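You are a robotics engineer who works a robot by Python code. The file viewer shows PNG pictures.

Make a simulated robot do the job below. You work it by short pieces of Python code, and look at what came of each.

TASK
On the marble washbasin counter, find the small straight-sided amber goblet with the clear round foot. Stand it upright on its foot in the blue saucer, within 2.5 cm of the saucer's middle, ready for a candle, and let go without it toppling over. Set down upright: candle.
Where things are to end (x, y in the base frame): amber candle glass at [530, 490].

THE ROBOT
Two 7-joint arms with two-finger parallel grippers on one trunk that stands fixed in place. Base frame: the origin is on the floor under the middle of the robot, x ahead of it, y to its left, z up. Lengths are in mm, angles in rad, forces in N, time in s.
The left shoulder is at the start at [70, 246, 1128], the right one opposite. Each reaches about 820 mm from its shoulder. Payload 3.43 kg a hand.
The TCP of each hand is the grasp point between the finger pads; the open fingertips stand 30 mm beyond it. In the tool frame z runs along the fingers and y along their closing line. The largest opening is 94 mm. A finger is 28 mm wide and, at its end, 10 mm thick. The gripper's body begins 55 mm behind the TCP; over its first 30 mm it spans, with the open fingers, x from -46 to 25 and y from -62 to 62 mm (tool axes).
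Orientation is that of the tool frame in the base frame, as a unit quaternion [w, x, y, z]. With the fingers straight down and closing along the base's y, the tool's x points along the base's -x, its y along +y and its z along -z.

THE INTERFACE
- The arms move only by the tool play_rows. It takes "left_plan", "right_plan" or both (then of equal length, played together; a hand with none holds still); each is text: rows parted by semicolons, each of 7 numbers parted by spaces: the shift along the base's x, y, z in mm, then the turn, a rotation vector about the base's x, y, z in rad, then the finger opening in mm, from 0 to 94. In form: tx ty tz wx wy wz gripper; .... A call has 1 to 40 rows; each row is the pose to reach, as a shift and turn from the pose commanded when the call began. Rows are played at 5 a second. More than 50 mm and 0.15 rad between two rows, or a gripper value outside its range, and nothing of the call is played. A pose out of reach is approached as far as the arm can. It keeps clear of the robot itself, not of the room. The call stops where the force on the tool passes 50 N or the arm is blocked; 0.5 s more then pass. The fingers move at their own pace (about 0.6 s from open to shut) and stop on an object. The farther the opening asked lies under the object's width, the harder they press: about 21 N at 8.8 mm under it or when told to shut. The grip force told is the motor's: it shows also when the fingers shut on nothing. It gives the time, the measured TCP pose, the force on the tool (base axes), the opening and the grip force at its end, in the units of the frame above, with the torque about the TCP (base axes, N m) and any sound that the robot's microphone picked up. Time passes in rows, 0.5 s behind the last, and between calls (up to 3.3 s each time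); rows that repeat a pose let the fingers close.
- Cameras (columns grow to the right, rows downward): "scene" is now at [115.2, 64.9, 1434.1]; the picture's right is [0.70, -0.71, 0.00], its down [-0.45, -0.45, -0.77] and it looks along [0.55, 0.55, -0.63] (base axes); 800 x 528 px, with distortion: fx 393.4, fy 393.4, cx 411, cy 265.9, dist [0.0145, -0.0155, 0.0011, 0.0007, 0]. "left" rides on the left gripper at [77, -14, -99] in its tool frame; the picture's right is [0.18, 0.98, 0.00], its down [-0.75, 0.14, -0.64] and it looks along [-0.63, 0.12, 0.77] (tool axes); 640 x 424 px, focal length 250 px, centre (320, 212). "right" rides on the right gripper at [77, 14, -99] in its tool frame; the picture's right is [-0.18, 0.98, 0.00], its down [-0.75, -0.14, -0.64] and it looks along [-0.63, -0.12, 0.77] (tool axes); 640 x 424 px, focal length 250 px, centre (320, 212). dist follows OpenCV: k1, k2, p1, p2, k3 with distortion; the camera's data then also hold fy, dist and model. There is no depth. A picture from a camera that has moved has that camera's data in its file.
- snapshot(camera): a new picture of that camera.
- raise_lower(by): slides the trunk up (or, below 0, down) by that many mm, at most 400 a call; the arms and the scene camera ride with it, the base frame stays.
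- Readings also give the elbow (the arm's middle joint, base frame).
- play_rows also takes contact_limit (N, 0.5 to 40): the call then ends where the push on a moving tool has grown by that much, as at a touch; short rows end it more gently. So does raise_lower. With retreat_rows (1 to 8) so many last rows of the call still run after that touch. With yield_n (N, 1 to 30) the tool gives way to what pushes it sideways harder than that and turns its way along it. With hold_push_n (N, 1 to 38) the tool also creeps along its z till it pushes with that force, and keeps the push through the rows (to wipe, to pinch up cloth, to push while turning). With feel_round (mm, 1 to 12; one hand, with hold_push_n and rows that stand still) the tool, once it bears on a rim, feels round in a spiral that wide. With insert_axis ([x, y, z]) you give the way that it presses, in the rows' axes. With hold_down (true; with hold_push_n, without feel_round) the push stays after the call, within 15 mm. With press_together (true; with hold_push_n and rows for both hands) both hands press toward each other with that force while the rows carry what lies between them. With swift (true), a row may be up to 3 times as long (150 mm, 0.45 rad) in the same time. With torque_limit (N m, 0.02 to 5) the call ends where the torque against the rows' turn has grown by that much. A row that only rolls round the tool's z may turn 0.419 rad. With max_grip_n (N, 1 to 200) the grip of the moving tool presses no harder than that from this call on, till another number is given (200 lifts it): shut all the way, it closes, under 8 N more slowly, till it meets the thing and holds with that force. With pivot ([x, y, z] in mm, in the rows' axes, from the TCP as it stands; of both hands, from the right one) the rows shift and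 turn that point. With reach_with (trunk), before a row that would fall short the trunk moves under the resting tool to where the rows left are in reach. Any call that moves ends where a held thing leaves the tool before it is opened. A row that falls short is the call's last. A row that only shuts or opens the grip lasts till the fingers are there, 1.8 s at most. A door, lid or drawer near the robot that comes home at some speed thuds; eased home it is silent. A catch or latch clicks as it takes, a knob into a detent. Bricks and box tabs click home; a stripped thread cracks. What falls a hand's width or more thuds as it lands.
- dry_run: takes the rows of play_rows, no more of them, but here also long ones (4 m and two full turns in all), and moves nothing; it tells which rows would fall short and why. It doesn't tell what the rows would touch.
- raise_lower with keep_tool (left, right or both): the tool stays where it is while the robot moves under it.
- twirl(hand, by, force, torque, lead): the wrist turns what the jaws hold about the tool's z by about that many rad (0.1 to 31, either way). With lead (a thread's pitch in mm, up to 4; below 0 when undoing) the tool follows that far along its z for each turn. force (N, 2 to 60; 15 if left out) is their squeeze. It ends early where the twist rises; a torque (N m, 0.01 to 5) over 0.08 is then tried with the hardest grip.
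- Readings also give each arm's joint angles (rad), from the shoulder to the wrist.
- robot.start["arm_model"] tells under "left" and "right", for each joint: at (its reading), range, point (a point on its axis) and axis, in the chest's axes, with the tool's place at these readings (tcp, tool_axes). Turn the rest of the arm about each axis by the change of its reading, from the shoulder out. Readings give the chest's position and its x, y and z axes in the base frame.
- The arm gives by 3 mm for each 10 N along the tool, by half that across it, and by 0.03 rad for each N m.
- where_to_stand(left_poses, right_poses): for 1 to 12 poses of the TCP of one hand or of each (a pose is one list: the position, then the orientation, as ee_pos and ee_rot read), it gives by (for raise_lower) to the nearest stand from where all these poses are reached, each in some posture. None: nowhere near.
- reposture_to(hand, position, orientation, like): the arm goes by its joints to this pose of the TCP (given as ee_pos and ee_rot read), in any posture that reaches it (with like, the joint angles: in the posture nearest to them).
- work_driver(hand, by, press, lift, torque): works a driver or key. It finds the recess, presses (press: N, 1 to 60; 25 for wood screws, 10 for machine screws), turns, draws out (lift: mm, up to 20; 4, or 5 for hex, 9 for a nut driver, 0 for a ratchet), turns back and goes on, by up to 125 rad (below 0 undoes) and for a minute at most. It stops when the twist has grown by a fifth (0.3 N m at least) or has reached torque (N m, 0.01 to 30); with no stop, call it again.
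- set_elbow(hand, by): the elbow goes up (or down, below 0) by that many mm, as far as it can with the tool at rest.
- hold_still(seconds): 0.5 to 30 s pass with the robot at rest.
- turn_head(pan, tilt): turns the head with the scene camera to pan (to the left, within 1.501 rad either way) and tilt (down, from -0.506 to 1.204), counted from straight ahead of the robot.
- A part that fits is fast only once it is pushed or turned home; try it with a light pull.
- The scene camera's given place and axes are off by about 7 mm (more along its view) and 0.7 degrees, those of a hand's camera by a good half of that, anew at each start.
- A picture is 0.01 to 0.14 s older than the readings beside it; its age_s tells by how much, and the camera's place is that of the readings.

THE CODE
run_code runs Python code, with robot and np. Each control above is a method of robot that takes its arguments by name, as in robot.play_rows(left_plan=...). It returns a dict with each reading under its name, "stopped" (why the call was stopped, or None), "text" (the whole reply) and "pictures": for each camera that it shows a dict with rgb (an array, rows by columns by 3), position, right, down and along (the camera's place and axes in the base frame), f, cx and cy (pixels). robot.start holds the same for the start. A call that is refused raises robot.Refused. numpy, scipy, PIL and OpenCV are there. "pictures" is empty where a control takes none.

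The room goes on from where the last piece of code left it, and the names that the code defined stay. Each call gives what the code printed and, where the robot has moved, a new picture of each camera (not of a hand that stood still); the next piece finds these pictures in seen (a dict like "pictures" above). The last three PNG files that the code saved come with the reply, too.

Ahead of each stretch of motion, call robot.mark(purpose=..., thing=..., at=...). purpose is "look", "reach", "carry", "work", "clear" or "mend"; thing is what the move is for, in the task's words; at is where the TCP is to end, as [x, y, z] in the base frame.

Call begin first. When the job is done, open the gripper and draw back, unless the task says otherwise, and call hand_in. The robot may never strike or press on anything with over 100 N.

Request:
begin()

```text
The code runs in /workdir/runs/start0.
time_s: 0.0
left_ee_pos: [388.6, 440.5, 1273.8]
left_ee_rot: [0.0, -0.001, 1.0, 0.0]
left_force: [-1.3, -0.2, -1.3]
left_moment: [-0.03, -0.01, 0.02]
left_grip_width: 94.2
left_finger_force: 0.1
left_joint angles: [2.96, -0.171, -0.798, 1.477, 0.929, -2.033, -0.08]
left_elbow: [140.9, 214.7, 1409.4]
right_ee_pos: [424.0, 19.6, 1358.3]
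right_ee_rot: [0.001, 0.0, 1.0, 0.0]
right_force: [0.9, 0.7, 0.7]
right_moment: [-0.03, -0.02, -0.01]
right_grip_width: 94.2
right_finger_force: 0.1
right_joint angles: [2.714, -0.211, 0.796, 0.654, 1.016, -2.758, 1.922]
right_elbow: [207.7, -165.3, 1373.3]
trunk travel left (down, up): [-708.0, 132.0]
chest position: [0.1, 0.4, 1127.7]
chest axes: [[1.0, 0.0002, -0.0001], [-0.0002, 1.0, -0.0001], [0.0001, 0.0001, 1.0]]
head pan, tilt: [0.782, 0.686]
at 0 s; pictures: scene, right, left
```

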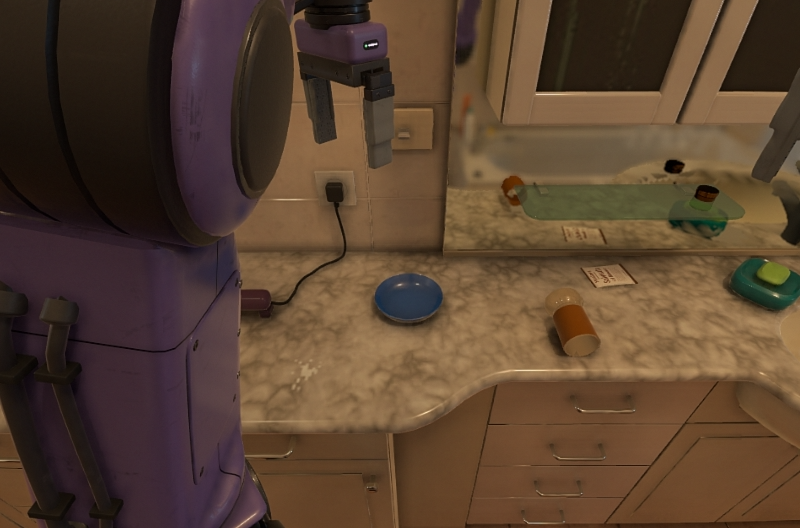

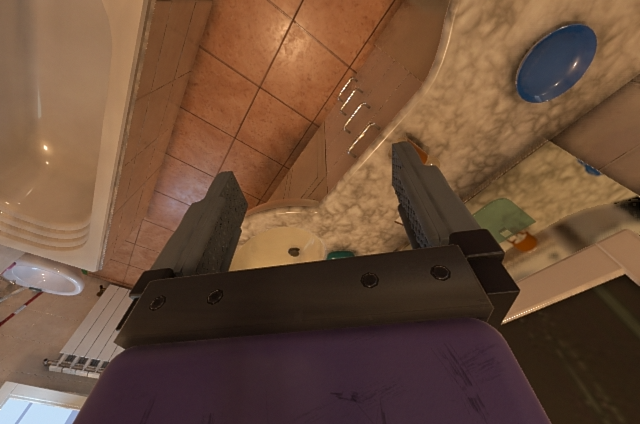

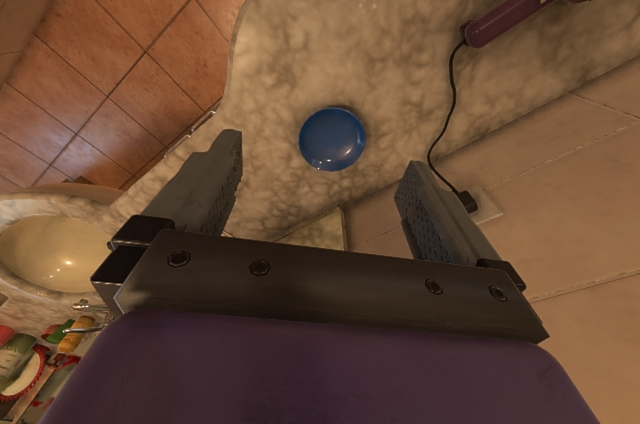

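```python
import numpy as np, cv2
from PIL import Image
S=robot.start
print(S.keys())
for k,p in S['pictures'].items():
    print(k,{a:(b if a!='rgb' else b.shape) for a,b in p.items()})
print(S['arm_model'])
def crop(p,box,s,name):
    im=Image.fromarray(p['rgb']).crop(box); im=im.resize((im.width*s,im.height*s),Image.BICUBIC); im.save(name)
crop(S['pictures']['scene'],(520,265,630,375),8,'a.png')
crop(S['pictures']['scene'],(360,255,460,340),8,'b.png')
crop(S['pictures']['right'],(380,110,460,190),8,'c.png')
```

```text
dict_keys(['stopped', 'text', 'time_s', 'left_ee_pos', 'left_ee_rot', 'left_force', 'left_moment', 'left_grip_width', 'left_finger_force', 'left_joint angles', 'left_elbow', 'right_ee_pos', 'right_ee_rot', 'right_force', 'right_moment', 'right_grip_width', 'right_finger_force', 'right_joint angles', 'right_elbow', 'trunk travel left (down, up)', 'chest position', 'chest axes', 'head pan, tilt', 'pictures', 'arm_model'])
scene {'position': array([ 115.2,   64.9, 1434.1]), 'right': array([ 0.7048, -0.7094,  0.    ]), 'down': array([-0.4497, -0.4468, -0.7734]), 'along': array([ 0.5486,  0.5451, -0.634 ]), 'f': 393.4, 'cx': 411.0, 'cy': 265.9, 'fy': 393.4, 'dist': array([ 0.0145, -0.0155,  0.0011,  0.0007,  0.    ]), 'model': 'radial', 'age_s': 0.05, 'rgb': (528, 800, 3)}
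right {'position': array([ 347.1,   35.9, 1456. ]), 'right': array([1.825e-01, 9.832e-01, 3.000e-04]), 'down': array([ 0.7534, -0.14  ,  0.6425]), 'along': array([ 0.6318, -0.1171, -0.7662]), 'f': 249.7, 'cx': 320.0, 'cy': 212.0, 'age_s': 0.047, 'rgb': (424, 640, 3)}
left {'position': array([ 309.7,  424.9, 1373.8]), 'right': array([-1.837e-01,  9.830e-01, -1.000e-04]), 'down': array([0.7535, 0.1409, 0.6423]), 'along': array([ 0.6314,  0.1179, -0.7665]), 'f': 249.7, 'cx': 320.0, 'cy': 212.0, 'age_s': 0.04, 'rgb': (424, 640, 3)}
{'left': {'at': [2.96008, -0.17069, -0.79762, 1.4762, 0.92921, -2.03296, -0.08029], 'range': [[-1.15192, 2.96706], [-0.40143, 2.56563], [-2.56563, 2.56563], [0.03491, 2.51327], [-2.86234, 2.86234], [-2.86234, 2.86234], [-3.00197, 3.00197]], 'point': [[69.9, 176.9, 0.1], [69.9, 246.1, 0.1], [85.3, 231.4, 84.3], [142.4, 217.8, 280.6], [223.0, 284.2, 318.3], [387.3, 440.3, 337.7], [387.3, 440.3, 282.7]], 'axis': [[0.0, -1.0, -0.0001], [-0.9836, 0.0, 0.1804], [-0.1778, 0.1701, -0.9693], [-0.6826, 0.6882, 0.246], [-0.7225, -0.6861, -0.0853], [0.0687, -0.8635, 0.4997], [-0.0009, -0.0006, 1.0]], 'slides': [False, False, False, False, False, False, False], 'tcp': [387.5, 440.4, 147.7], 'tool_axes': [[-1.0, 0.0002, -0.0009], [0.0002, 1.0, 0.0006], [0.0009, 0.0006, -1.0]]}, 'right': {'at': [2.71346, -0.21118, 0.79517, 0.6545, 1.01665, -2.75762, 1.92108], 'range': [[-1.15192, 2.96706], [-0.40143, 2.56563], [-2.56563, 2.56563], [0.03491, 2.51327], [-2.86234, 2.86234], [-2.86234, 2.86234], [-3.00197, 3.00197]], 'point': [[69.9, -177.2, 0.1], [69.9, -246.4, 0.0], [105.1, -228.2, 77.3], [204.4, -165.1, 245.0], [270.2, -114.4, 318.8], [423.0, 20.0, 420.2], [423.1, 20.0, 365.2]], 'axis': [[0.0, -1.0, -0.0001], [0.9098, 0.0001, -0.4151], [0.4059, 0.2095, 0.8896], [-0.7104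, 0.6846, 0.1629], [0.672, 0.5912, 0.446], [0.8137, 0.2977, -0.4992], [0.001, 0.0004, -1.0]], 'slides': [False, False, False, False, False, False, False], 'tcp': [423.2, 20.1, 230.2], 'tool_axes': [[-1.0, -0.0005, -0.001], [-0.0005, 1.0, 0.0004], [0.001, 0.0004, -1.0]]}}
at 0 s; pictures: a.png, b.png, c.png
```

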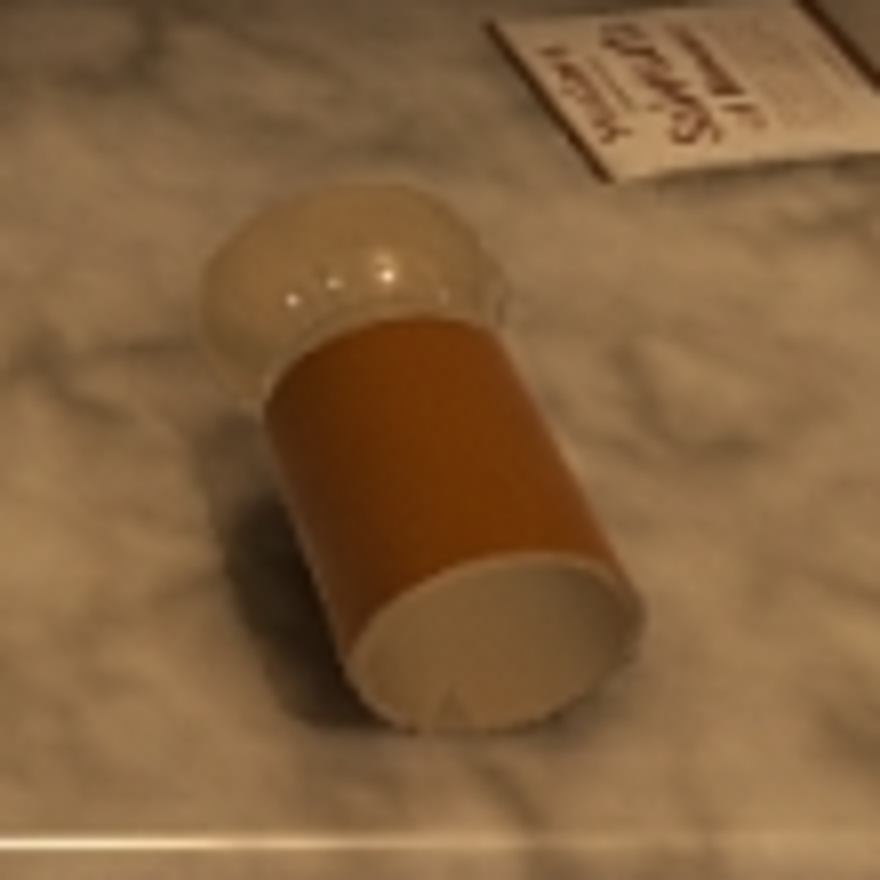

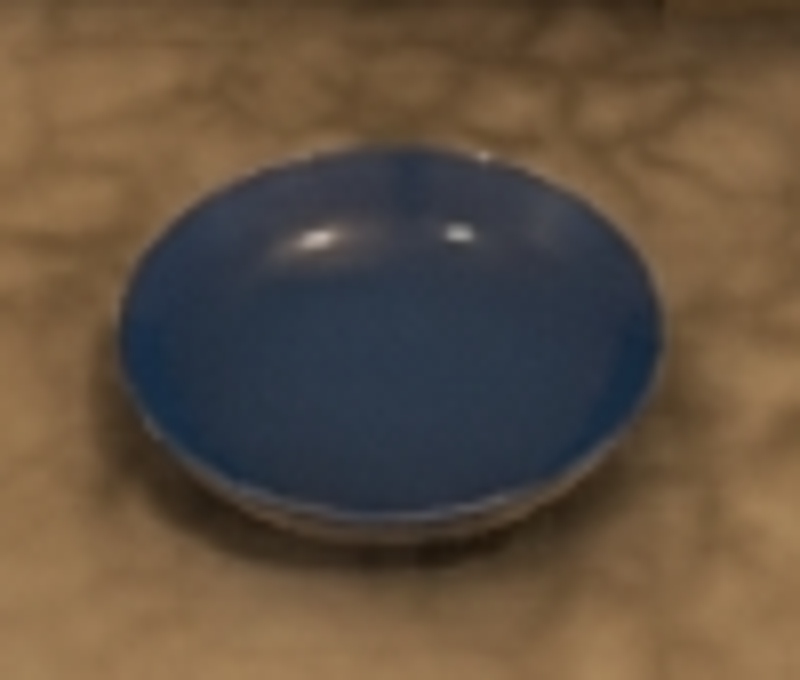

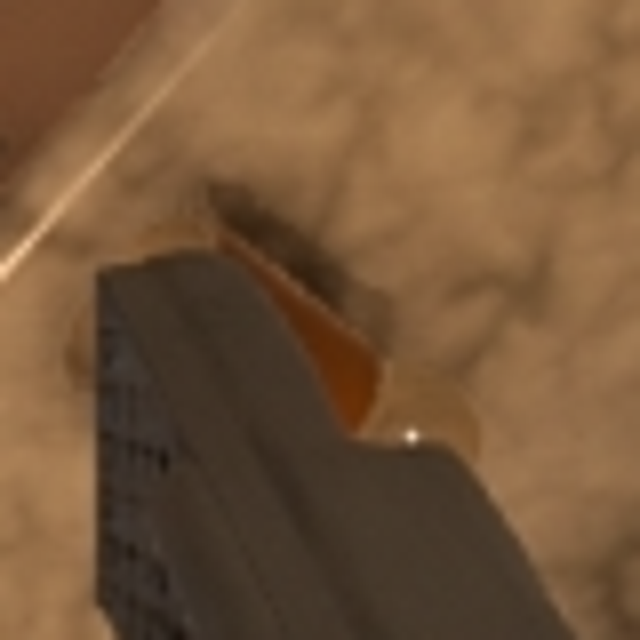

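```python
from scipy.optimize import least_squares
from scipy.spatial.transform import Rotation as Rot
def ray(p,u,v):
    if 'dist' in p:
        K=np.array([[p['f'],0,p['cx']],[0,p['fy'],p['cy']],[0,0,1]])
        x,y=cv2.undistortPoints(np.array([[[u,v]]],float),K,np.array(p['dist']))[0,0]
    else: x,y=(u-p['cx'])/p['f'],(v-p['cy'])/p['f']
    d=p['right']*x+p['down']*y+p['along']; return d/np.linalg.norm(d)
def onz(p,u,v,z):
    d=ray(p,u,v); return p['position']+d*(z-p['position'][2])/d[2]
def proj(p,X):
    X=np.atleast_2d(X)-p['position']; c=np.stack([X@p['right'],X@p['down'],X@p['along']],1)
    if 'dist' in p:
        K=np.array([[p['f'],0,p['cx']],[0,p['fy'],p['cy']],[0,0,1]])
        return cv2.projectPoints(c,np.zeros(3),np.zeros(3),K,np.array(p['dist']))[0][:,0]
    return np.stack([p['cx']+p['f']*c[:,0]/c[:,2],p['cy']+p['f']*c[:,1]/c[:,2]],1)
def tri(obs):
    A=np.zeros((3,3));b=np.zeros(3)
    for p,u,v in obs:
        d=ray(p,u,v);M=np.eye(3)-np.outer(d,d);A+=M;b+=M@p['position']
    X=np.linalg.solve(A,b)
    return X,[np.linalg.norm(np.cross(X-p['position'],ray(p,u,v))) for p,u,v in obs]
P0=S['pictures'];sc,lf,rt=P0['scene'],P0['left'],P0['right']
crop(lf,(285,95,385,185),8,'a.png')
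crop(rt,(505,10,605,115),8,'b.png')
crop(sc,(420,0,800,300),3,'c.png')
print(tri([(sc,408.6,296),(lf,332,139),(rt,556,62)]))
```

```text
(array([525.8257214 , 488.15303972, 870.70869629]), [np.float64(5.859326133337655), np.float64(4.359575321957321), np.float64(2.531629784139079)])
at 0 s; pictures: a.png, b.png, c.png
```

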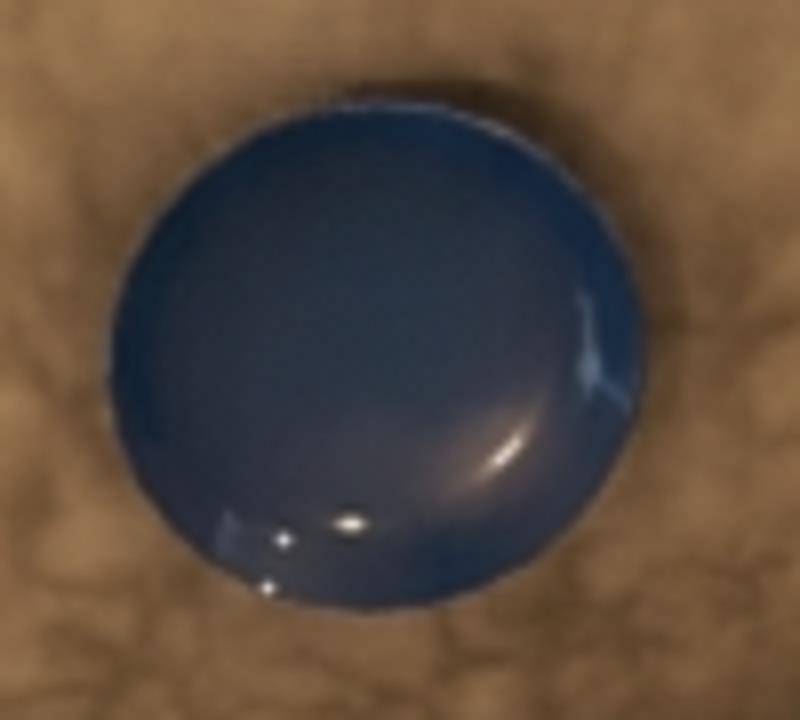

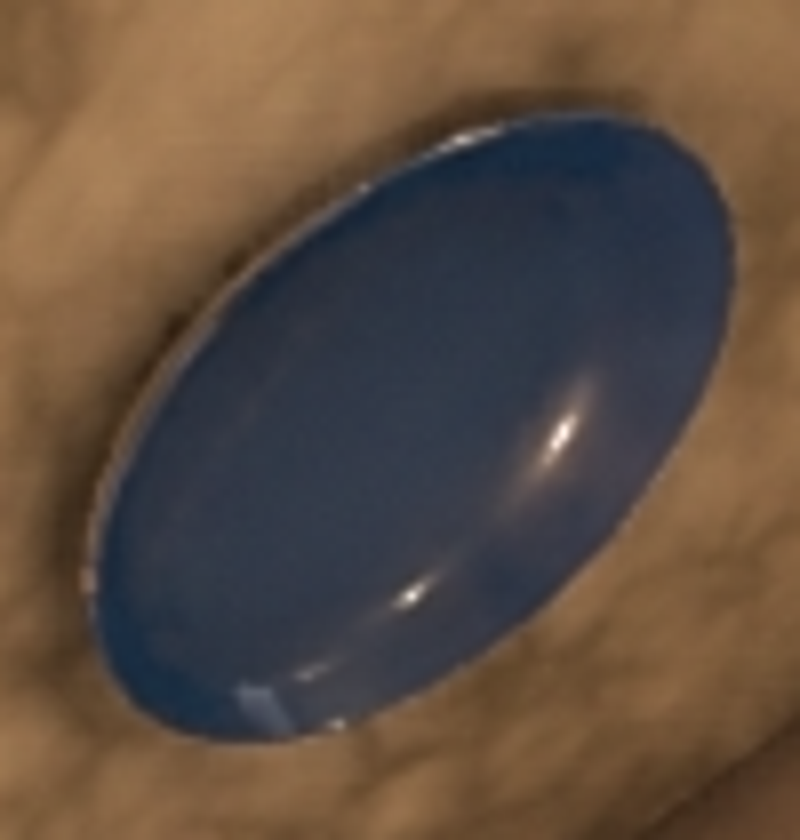

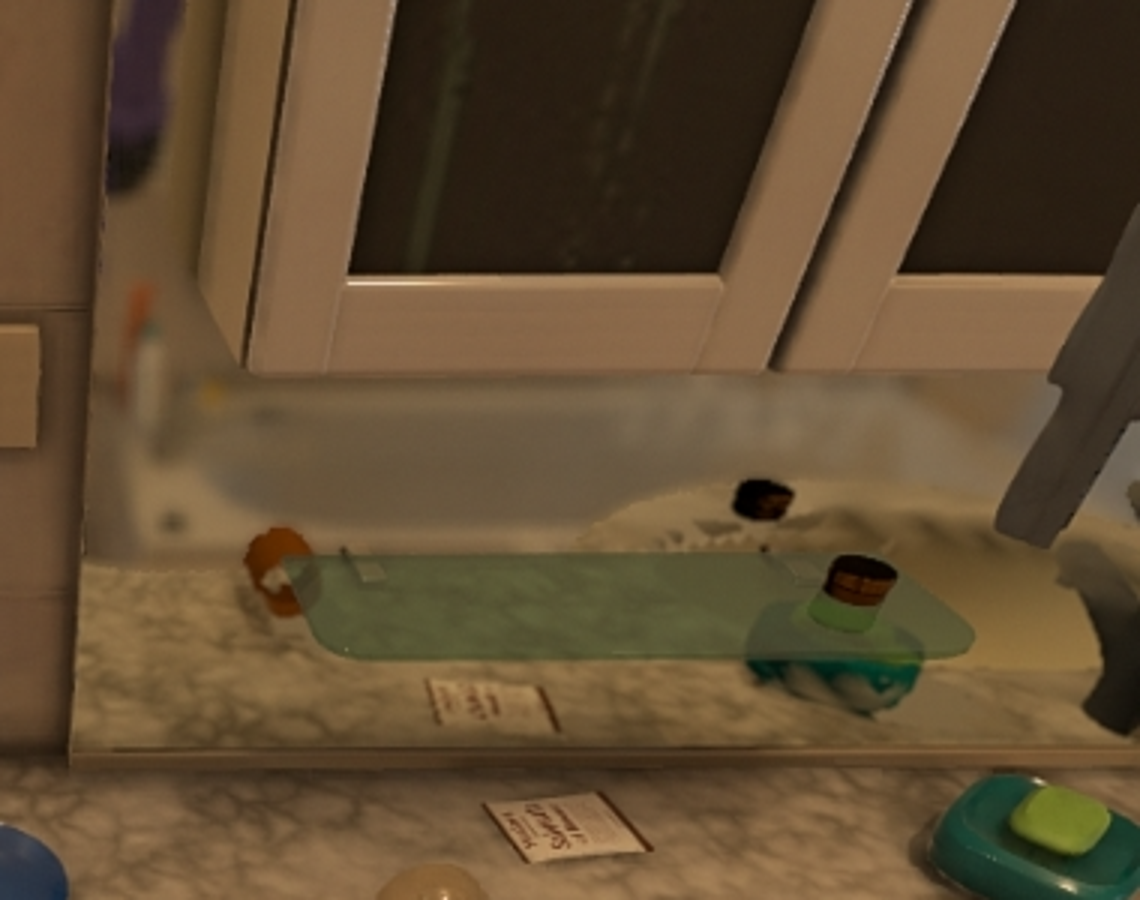

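```python
def cp(pts,box,s): return [((x+.5)/s+box[0]-.5,(y+.5)/s+box[1]-.5) for x,y in pts]
rs=cp([(118,335),(160,240),(260,170),(395,143),(520,170),(620,240),(665,330),(625,430),(520,497),(395,521),(260,495),(160,430)],(360,255),8)
rl=cp([(107,370),(135,255),(230,145),(375,101),(500,132),(600,218),(645,340),(610,465),(510,570),(365,612),(265,590),(160,510)],(285,95),8)
rr=cp([(92,580),(130,450),(220,315),(365,190),(470,138),(590,113),(700,160),(737,260),(700,400),(600,550),(460,668),(335,727),(240,743),(130,700)],(505,10),8)
def fitc(p,pts,z):
    X=np.array([onz(p,u,v,z) for u,v in pts])[:,:2]
    r=least_squares(lambda q:np.linalg.norm(X-q[:2],axis=1)-q[2],[*X.mean(0),60]); return r.x.round(1),r.fun.std().round(2)
for z in (860,870,880,890):
    print(z,fitc(sc,rs,z),fitc(lf,rl,z),fitc(rt,rr,z))
crop(sc,(220,160,470,340),5,'a.png')
crop(lf,(260,0,560,260),4,'b.png')
crop(rt,(420,100,640,330),5,'c.png')
```

```text
860 (array([540.2, 494.7,  71.2]), np.float64(0.78)) (array([532.8, 491.5,  72.2]), np.float64(0.54)) (array([537.5, 499.8,  71.3]), np.float64(0.44))
870 (array([532.8, 487.3,  70. ]), np.float64(0.77)) (array([528.5, 490.2,  70.8]), np.float64(0.53)) (array([534.3, 492.1,  70.1]), np.float64(0.43))
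880 (array([525.4, 479.8,  68.8]), np.float64(0.75)) (array([524.1, 488.9,  69.4]), np.float64(0.52)) (array([531.1, 484.3,  68.9]), np.float64(0.42))
890 (array([518. , 472.3,  67.5]), np.float64(0.74)) (array([519.8, 487.6,  68. ]), np.float64(0.51)) (array([527.9, 476.5,  67.7]), np.float64(0.42))
at 0 s; pictures: a.png, b.png, c.png
```

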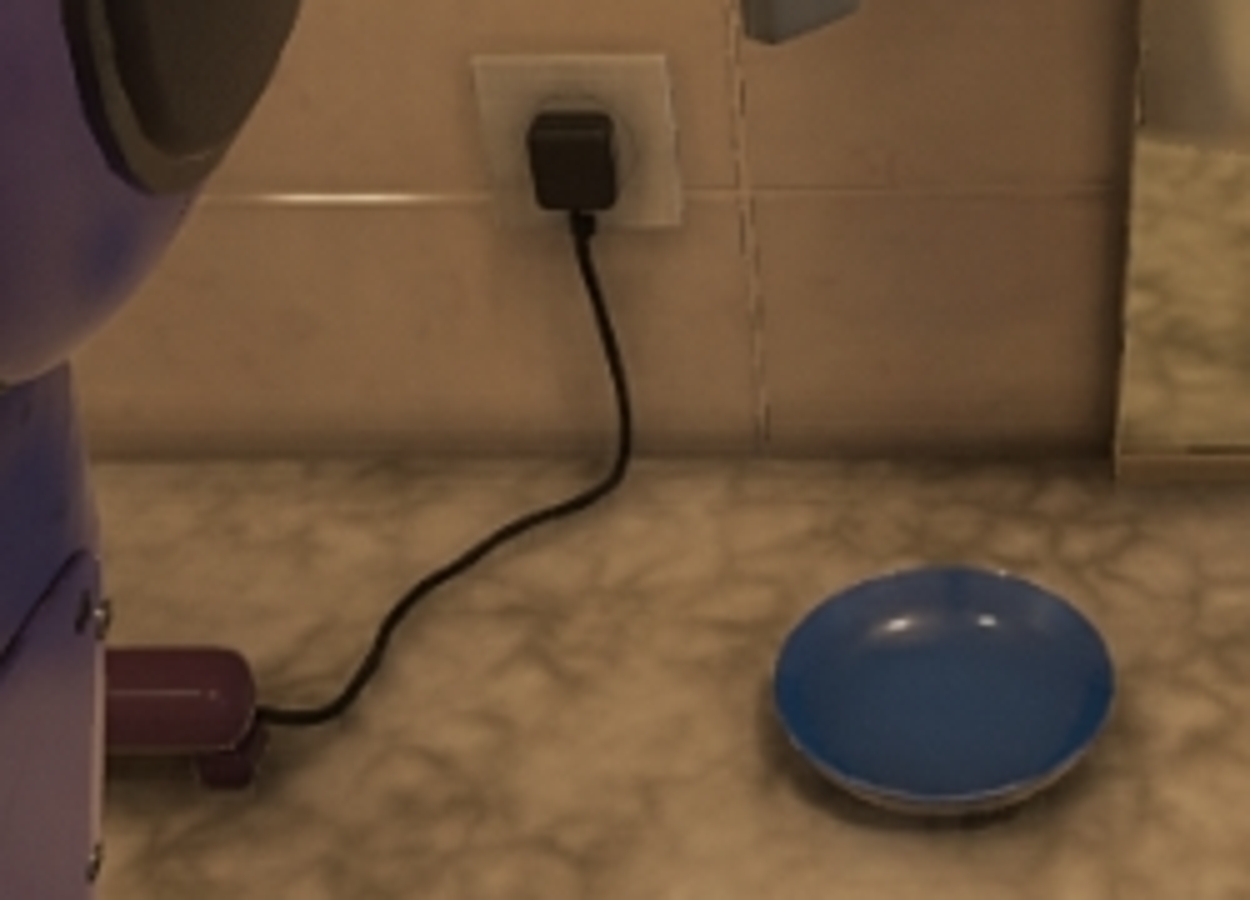

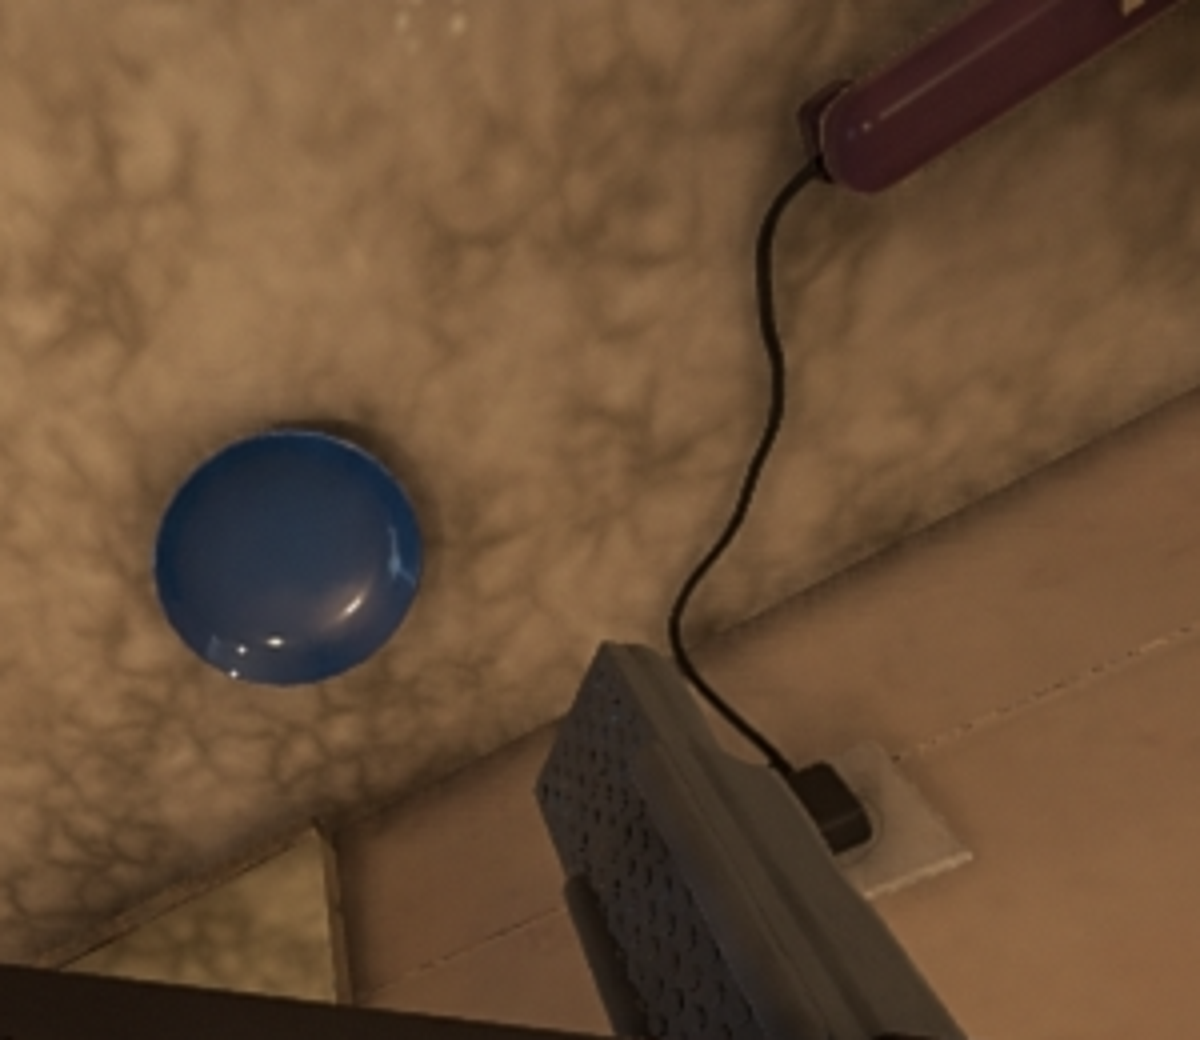

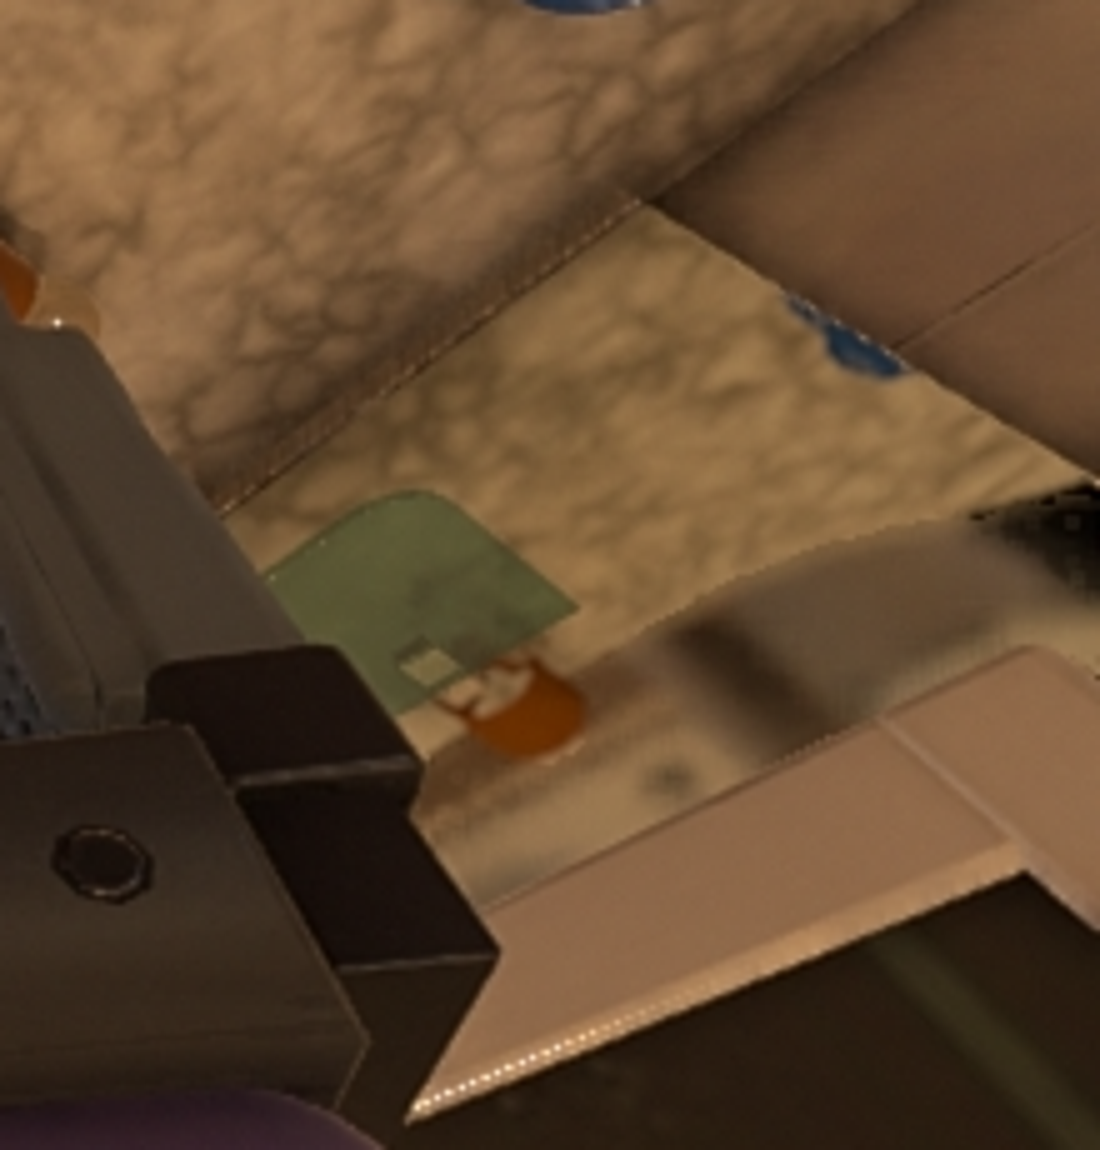

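```python
np.set_printoptions(precision=3,suppress=True)
def T(*o): 
    X,e=tri(o); return X.round(0),np.round(e,1)
s5=lambda x,y:(sc,*cp([(x,y)],(220,160),5)[0]); l4=lambda x,y:(lf,*cp([(x,y)],(260,0),4)[0]); r5=lambda x,y:(rt,*cp([(x,y)],(420,100),5)[0]); s3=lambda x,y:(sc,*cp([(x,y)],(420,0),3)[0])
print('mirror corner',T(s5(1117,458),l4(315,825),r5(640,203)))
print('cable',T(s5(260,715),l4(818,165)))
print('socket',T(s5(473,57),l4(970,856)))
print('shelf back corner',T(s3(282,556),r5(578,606)))
print('shelf glint',T(s3(346,650),r5(323,541)))
print('cabinet corner',T(s3(248,372),r5(1030,647)))
print('cab inner',T(s3(348,275),r5(1025,873)),T(s3(720,275),r5(408,1122)))
# ortho views
def ortho(p,z,x0=250,x1=950,y0=-50,y1=800,s=1.0):
    xs=np.arange(x1,x0,-1/s);ys=np.arange(y1,y0,-1/s)
    X,Y=np.meshgrid(xs,ys,indexing='ij');uv=proj(p,np.stack([X.ravel(),Y.ravel(),np.full(X.size,z)],1).astype(float)).reshape(*X.shape,2).astype(np.float32)
    return cv2.remap(p['rgb'],uv[...,0],uv[...,1],cv2.INTER_CUBIC)
for z in (830,840,850,860):
    out=[]
    for (x0,x1,y0,y1) in [(560,680,320,420),(380,480,340,420)]:
        g=[cv2.cvtColor(ortho(p,z,x0,x1,y0,y1),cv2.COLOR_RGB2GRAY).astype(np.float32) for p in (sc,lf,rt)]
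        g=[cv2.GaussianBlur(a,(0,0),1.5)-cv2.GaussianBlur(a,(0,0),8) for a in g]
        w=cv2.createHanningWindow(g[0].shape[::-1],cv2.CV_32F)
        for i,j in((0,1),(1,2),(0,2)):
            sh,r=cv2.phaseCorrelate(g[i].copy(),g[j].copy(),w);out.append((round(sh[0],1),round(sh[1],1),round(r,2)))
    print(z,out)
Image.fromarray(ortho(sc,850)).save('a.png');Image.fromarray(ortho(lf,850)).save('b.png');Image.fromarray(ortho(rt,850)).save('c.png')
```

```text
mirror corner (array([711., 549., 856.]), array([2. , 3.2, 3.8]))
cable (array([317., 666., 874.]), array([3.7, 3.7]))
socket (array([ 528.,  779., 1049.]), array([4.4, 4.4]))
shelf back corner (array([ 808.,  445., 1036.]), array([0.7, 0.7]))
shelf glint (array([800., 370., 984.]), array([9.5, 9.5]))
cabinet corner (array([ 649.,  395., 1217.]), array([1.2, 1.2]))
cab inner (array([ 672.,  363., 1267.]), array([0., 0.])) (array([ 733.,  221., 1286.]), array([3.5, 3.5]))
830 [(0.2, 4.9, -0.08), (-11.0, -1.0, 0.48), (-1.5, 3.6, 0.15), (8.5, 9.2, 0.94), (-12.8, -4.6, 0.81), (-4.1, 4.9, 0.81)]
840 [(0.4, 4.0, 0.73), (18.8, -1.5, -0.01), (-3.8, 0.5, 0.69), (1.7, 5.5, 0.49), (-6.3, -5.2, 0.81), (-3.9, 1.0, 0.94)]
850 [(-5.0, 0.6, 0.72), (0.9, -4.1, 0.59), (-1.5, -3.4, 0.22), (-4.0, 3.0, 0.86), (0.3, -6.1, 0.9), (-155.3, 129.1, 0.0)]
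860 [(-11.2, -0.4, 0.62), (8.7, -5.7, 0.79), (-1.9, -7.3, 0.31), (-10.0, -0.1, 1.05), (6.6, -6.9, 0.79), (-3.3, -7.2, 0.84)]
at 0 s; pictures: a.png, b.png, c.png
```

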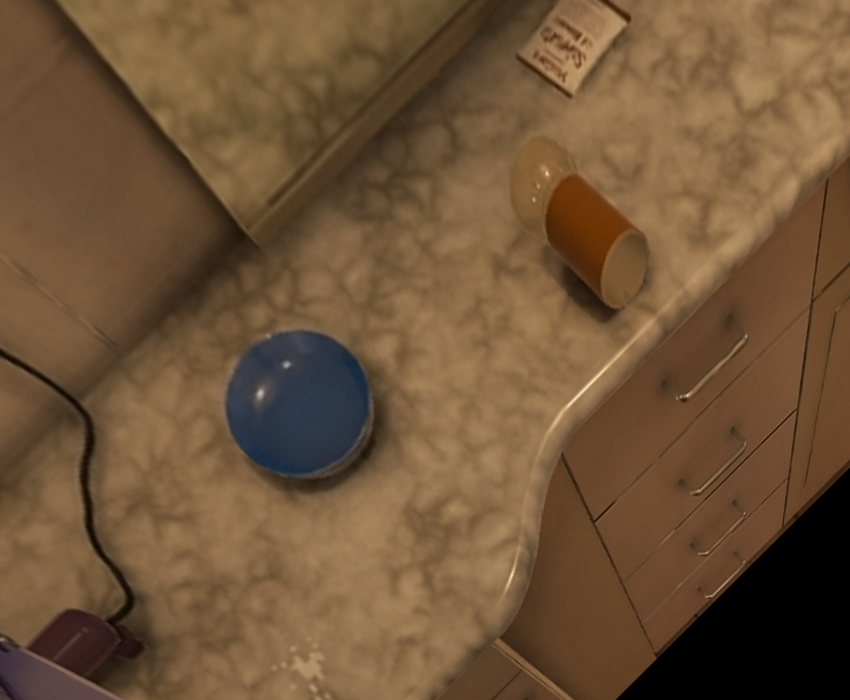

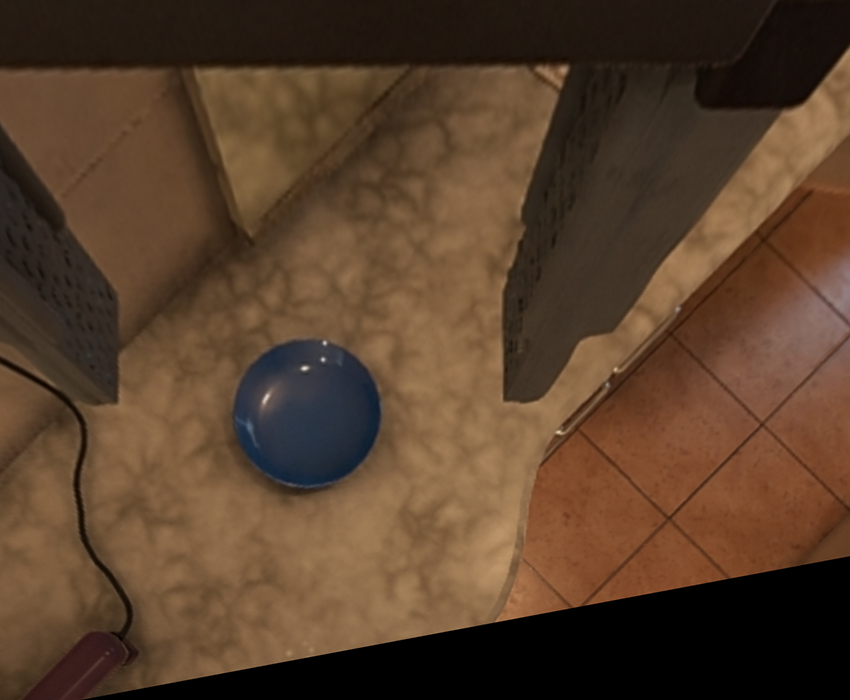

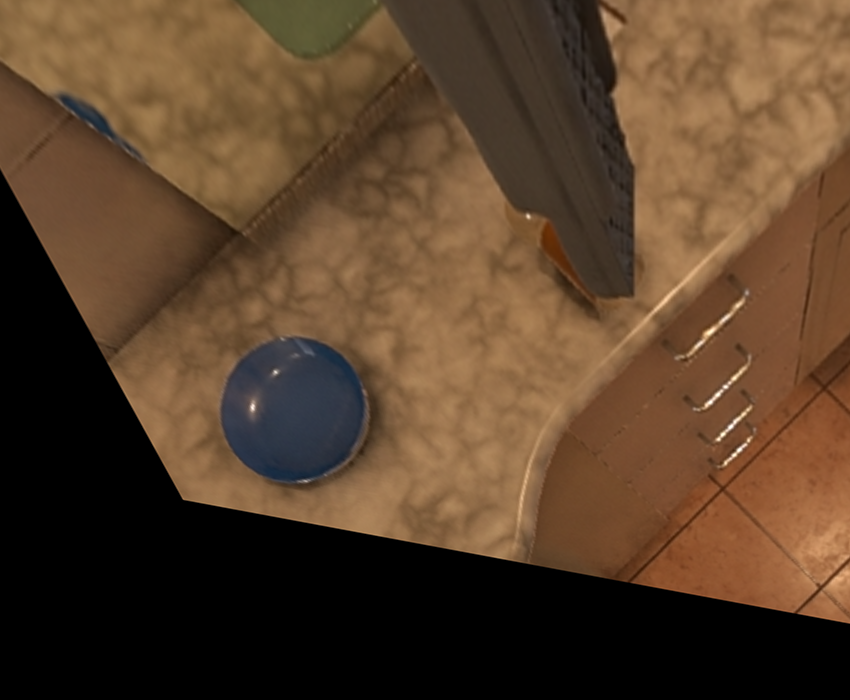

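```python
mouth=cp([(345,665),(370,620),(440,572),(530,550),(600,562),(645,615),(625,665),(560,712),(470,732),(390,718)],(520,265),8)
aend=cp([(268,410),(300,360),(360,328),(430,316),(490,330)],(520,265),8)
foot=cp([(250,405),(210,355),(198,300),(225,240),(290,198),(370,180),(440,200)],(520,265),8)
def circ(c,a,r,n=360):
    e1=np.cross(a,[0,0,1.]) if abs(a[2])<.9 else np.cross(a,[1.,0,0]);e1/=np.linalg.norm(e1);e2=np.cross(a,e1);t=np.linspace(0,2*np.pi,n)
    return c+r*(np.outer(np.cos(t),e1)+np.outer(np.sin(t),e2))
def cres(p,pts,c,a,r):
    out=[]
    for u,v in pts:
        d=ray(p,u,v);X=p['position']+d*((c-p['position'])@a)/(d@a);out.append(np.linalg.norm(X-c)-r)
    return out
ZC=847
def model(q):
    x,y,yaw,pit,r,l1,r1,L,R=q
    a=np.array([np.cos(yaw)*np.cos(pit),np.sin(yaw)*np.cos(pit),np.sin(pit)]);c=np.array([x,y,ZC+r*np.cos(pit)])
    return c,a
def f(q):
    x,y,yaw,pit,r,l1,r1,L,R=q;c,a=model(q)
    return np.r_[cres(sc,mouth,c,a,r),cres(sc,aend,c+l1*a,a,r1),cres(sc,foot,c+L*a,a,R),(c+L*a)[2]-R*np.cos(pit)-ZC,(r1-r)*.3]
r=least_squares(f,[650,170,.5,0,28,70,28,120,28]);print(r.x,r.fun.round(1));c,a=model(r.x);print(c,a,c+r.x[5]*a,c+r.x[7]*a)
def overlay(p,box,s,curves,name):
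    im=Image.fromarray(p['rgb']).crop(box); im=np.array(im.resize((im.width*s,im.height*s),Image.BICUBIC))
    for C in curves:
        uv=(proj(p,C)-np.array(box[:2])+.5)*s-.5
        cv2.polylines(im,[uv.round().astype(np.int32)],False,(0,255,0),1)
    Image.fromarray(im).save(name)
q=r.x;cur=[circ(c,a,q[4]),circ(c+q[5]*a,a,q[6]),circ(c+q[7]*a,a,q[8])]
overlay(sc,(520,265,630,375),8,cur,'a.png');overlay(rt,(380,110,460,190),8,cur,'b.png')
crop(sc,(485,160,545,220),14,'c.png')
n=np.array([.7094,.7048,0])
for pt in [(346,657),(950,657),(282,556)]:
    X=onz(*s3(*pt),1036);print(X,X@n)
```

```text
[651.288 169.737   0.802   0.03   32.539  71.834  29.79  107.129  38.442] [ 0.1 -0.6 -0.2  0.4 -0.5 -0.8 -0.2  0.7 -0.2 -1.3 -0.6  0.1 -0.1  0.1
  0.1  4.3 -2.6 -2.   1.5  2.2  1.7 -2.5 -2.6 -0.8]
[651.288 169.737 879.524] [0.695 0.719 0.03 ] [701.185 221.367 881.706] [725.702 246.735 882.778]
[ 721.549  341.136 1036.   ] 752.2993214768211
[ 986.088   75.664 1036.   ] 752.8586428773046
[ 806.236  443.732 1036.   ] 884.6864496986937
at 0 s; pictures: a.png, b.png, c.png
```

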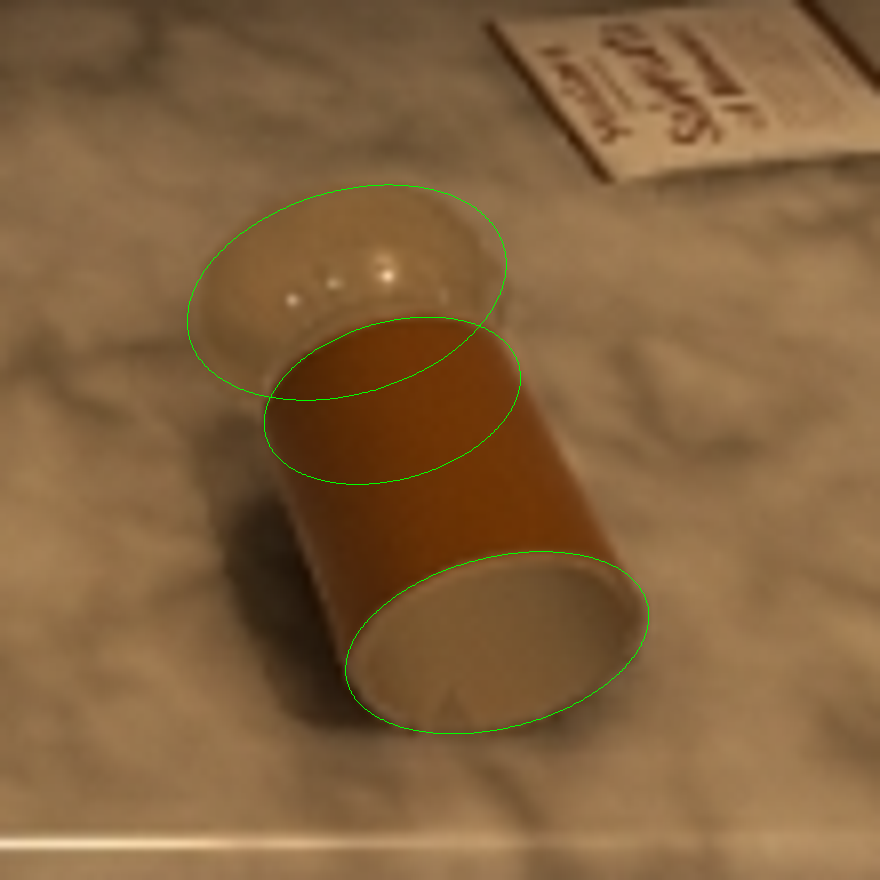

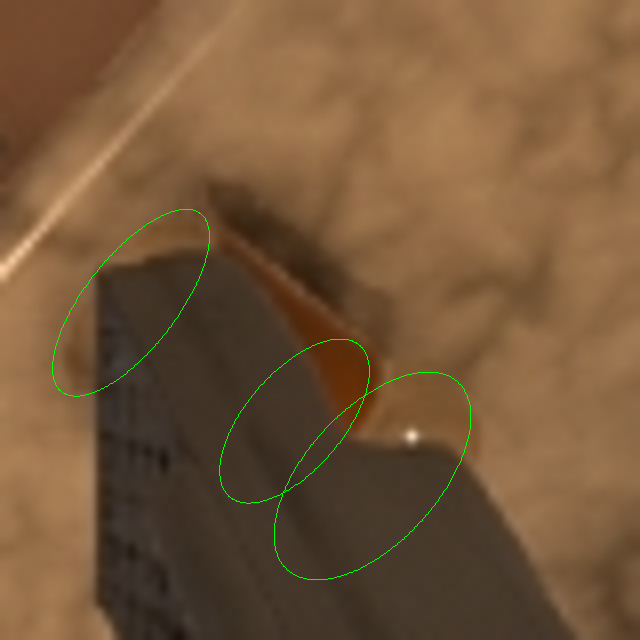

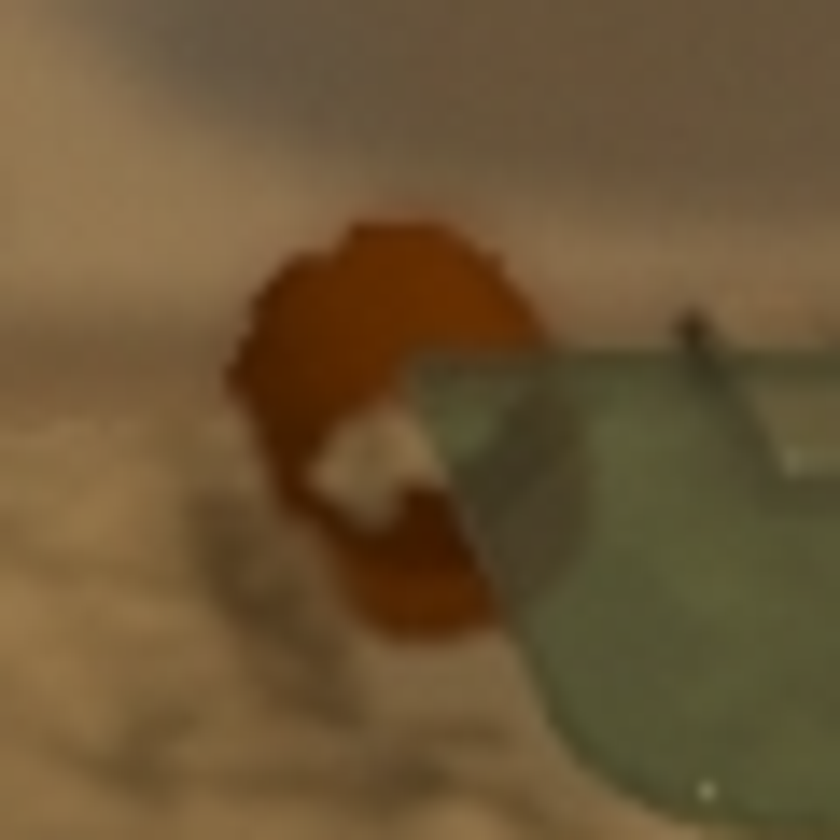

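```python
def q2R(q): return Rot.from_quat([q[1],q[2],q[3],q[0]])
def R2q(R): x=R.as_quat(); return [float(x[3]),float(x[0]),float(x[1]),float(x[2])]
Z=np.array([0,0,1.])
def graspR(yaw,th,top=False):
    h=np.array([np.cos(yaw),np.sin(yaw),0]);z=np.cos(th)*h-np.sin(th)*Z;x=-np.sin(th)*h-np.cos(th)*Z
    if top:x=-x
    return Rot.from_matrix(np.stack([x,np.cross(z,x),z],1))
def rows(p0,R0,poses):
    return '; '.join(' '.join(f'{v:.4f}' for v in [*(p-p0),*(R*R0.inv()).as_rotvec(),g]) for p,R,g in poses)
AM=S['arm_model']['left']
def fk(qs,chest=np.array([0.1,.4,1127.7])):
    R=np.eye(3);t=np.zeros(3);pts=[]
    for i in range(7):
        p=np.array(AM['point'][i]);pts.append(R@p+t+chest)
        Ri=Rot.from_rotvec(np.array(AM['axis'][i])*(qs[i]-AM['at'][i])).as_matrix()
        t=R@(p-Ri@p)+t;R=R@Ri
    return R@np.array(AM['tcp'])+t+chest,Rot.from_matrix(R@np.array(AM['tool_axes']).T),pts
lo,hi=np.array(AM['range']).T
def ik(p,R,q0):
    def f(q):
        a,b,_=fk(q);return np.r_[(a-p)/100,(b*R.inv()).as_rotvec()*2,(q-q0)*.03]
    r=least_squares(f,np.clip(q0,lo+1e-4,hi-1e-4),bounds=(lo,hi));return r.x,np.abs(r.fun[:6]).max()
p0=np.array(S['left_ee_pos']);R0=q2R(S['left_ee_rot'])
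def lerp(pa,Ra,pb,Rb,s): return pa+(pb-pa)*s,Rot.from_rotvec((Rb*Ra.inv()).as_rotvec()*s)*Ra
yaw=.79;h=np.array([np.cos(yaw),np.sin(yaw),0]);lat=np.cross(Z,h)
pg=c+36*a+5*Z;pp=np.array([530,490,935.])
for top in (False,True):
  Rg=graspR(yaw,np.radians(45),top)
  for psi in (45,70,90,120):
    Rp=Rot.from_rotvec(Z*np.radians(psi))*Rot.from_rotvec(lat*np.pi/2)*Rg
    way=[(p0,R0),(pg-Rg.apply(Z)*90+40*Z,Rg),(pg,Rg),(pg+80*Z,Rg),(pp+60*Z,Rp),(pp,Rp)]
    qq=np.array(AM['at']);print('top',top,'psi',psi)
    for i in range(1,len(way)):
        em=0
        for s in np.linspace(0,1,11)[1:]:
            qq,e=ik(*lerp(*way[i-1],*way[i],s),qq);em=max(em,e)
        if i in(2,5):print('  ',qq.round(2),round(em,3),fk(qq)[2][3].round(0))
    d=robot.dry_run(left_plan=rows(p0,R0,[(p,R,94) for p,R in way[1:]]));print('  ',d['text'])
```

```text
top False psi 45
   [ 2.06 -0.37 -0.02  1.24 -0.74 -0.76  2.06] 0.0 [ 322.  143. 1229.]
   [ 1.96  0.93  0.4   0.8   0.56 -1.93  1.63] 0.0 [ 248.  472. 1172.]
   left hand would fall short: row 1, 2, 3, 4 (row 1: the arm would meet the robot's body; short by 389.0 mm and 0.89 rad; another posture of the arm reaches the last pose; with reach_with the robot looks for a place from which the rows are in reach)
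top False psi 70
   [ 2.06 -0.37 -0.02  1.24 -0.74 -0.76  2.06] 0.0 [ 322.  143. 1229.]
   [ 2.36  1.12  0.18  1.22  0.25 -1.35  1.73] 0.0 [ 182.  505. 1200.]
   left hand would fall short: row 1, 2, 3, 4 (row 1: the arm would meet the robot's body; short by 389.0 mm and 0.89 rad; another posture of the arm reaches the last pose; with reach_with the robot looks for a place from which the rows are in reach)
top False psi 90
   [ 2.06 -0.37 -0.02  1.24 -0.74 -0.76  2.06] 0.0 [ 322.  143. 1229.]
   [ 2.74  1.19 -0.11  1.49  0.03 -0.92  1.9 ] 0.0 [ 138.  517. 1211.]
   left hand would fall short: row 1, 2, 3, 4 (row 1: the arm would meet the robot's body; short by 389.0 mm and 0.89 rad; another posture of the arm reaches the last pose; with reach_with the robot looks for a place from which the rows are in reach)
top False psi 120
   [ 2.06 -0.37 -0.02  1.24 -0.74 -0.76  2.06] 0.0 [ 322.  143. 1229.]
   [ 2.87  0.93 -0.4   1.8   0.34 -0.27  1.78] 0.0 [ 141.  485. 1279.]
   left hand would fall short: row 1, 2, 3, 4 (row 1: the arm would meet the robot's body; short by 389.0 mm and 0.89 rad; another posture of the arm reaches the last pose; with reach_with the robot looks for a place from which the rows are in reach)
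top True psi 45
   [ 2.06 -0.37 -0.02  1.24 -0.73 -0.76 -1.08] 0.0 [ 322.  143. 1229.]
   [ 1.96  0.93  0.4   0.8   0.56 -1.93 -1.51] 0.0 [ 248.  472. 1172.]
   every row is in reach
top True psi 70
   [ 2.06 -0.37 -0.02  1.24 -0.73 -0.76 -1.08] 0.0 [ 322.  143. 1229.]
   [ 2.36  1.12  0.18  1.22  0.25 -1.35 -1.41] 0.0 [ 182.  505. 1200.]
   every row is in reach
top True psi 90
   [ 2.06 -0.37 -0.02  1.24 -0.73 -0.76 -1.08] 0.0 [ 322.  143. 1229.]
   [ 2.74  1.19 -0.11  1.49  0.03 -0.92 -1.25] 0.0 [ 138.  517. 1211.]
   every row is in reach
top True psi 120
   [ 2.06 -0.37 -0.02  1.24 -0.73 -0.76 -1.08] 0.0 [ 322.  143. 1229.]
   [ 2.87  0.93 -0.4   1.8   0.34 -0.27 -1.37] 0.0 [ 141.  485. 1279.]
   every row is in reach
at 0 s; pictures: scene
```

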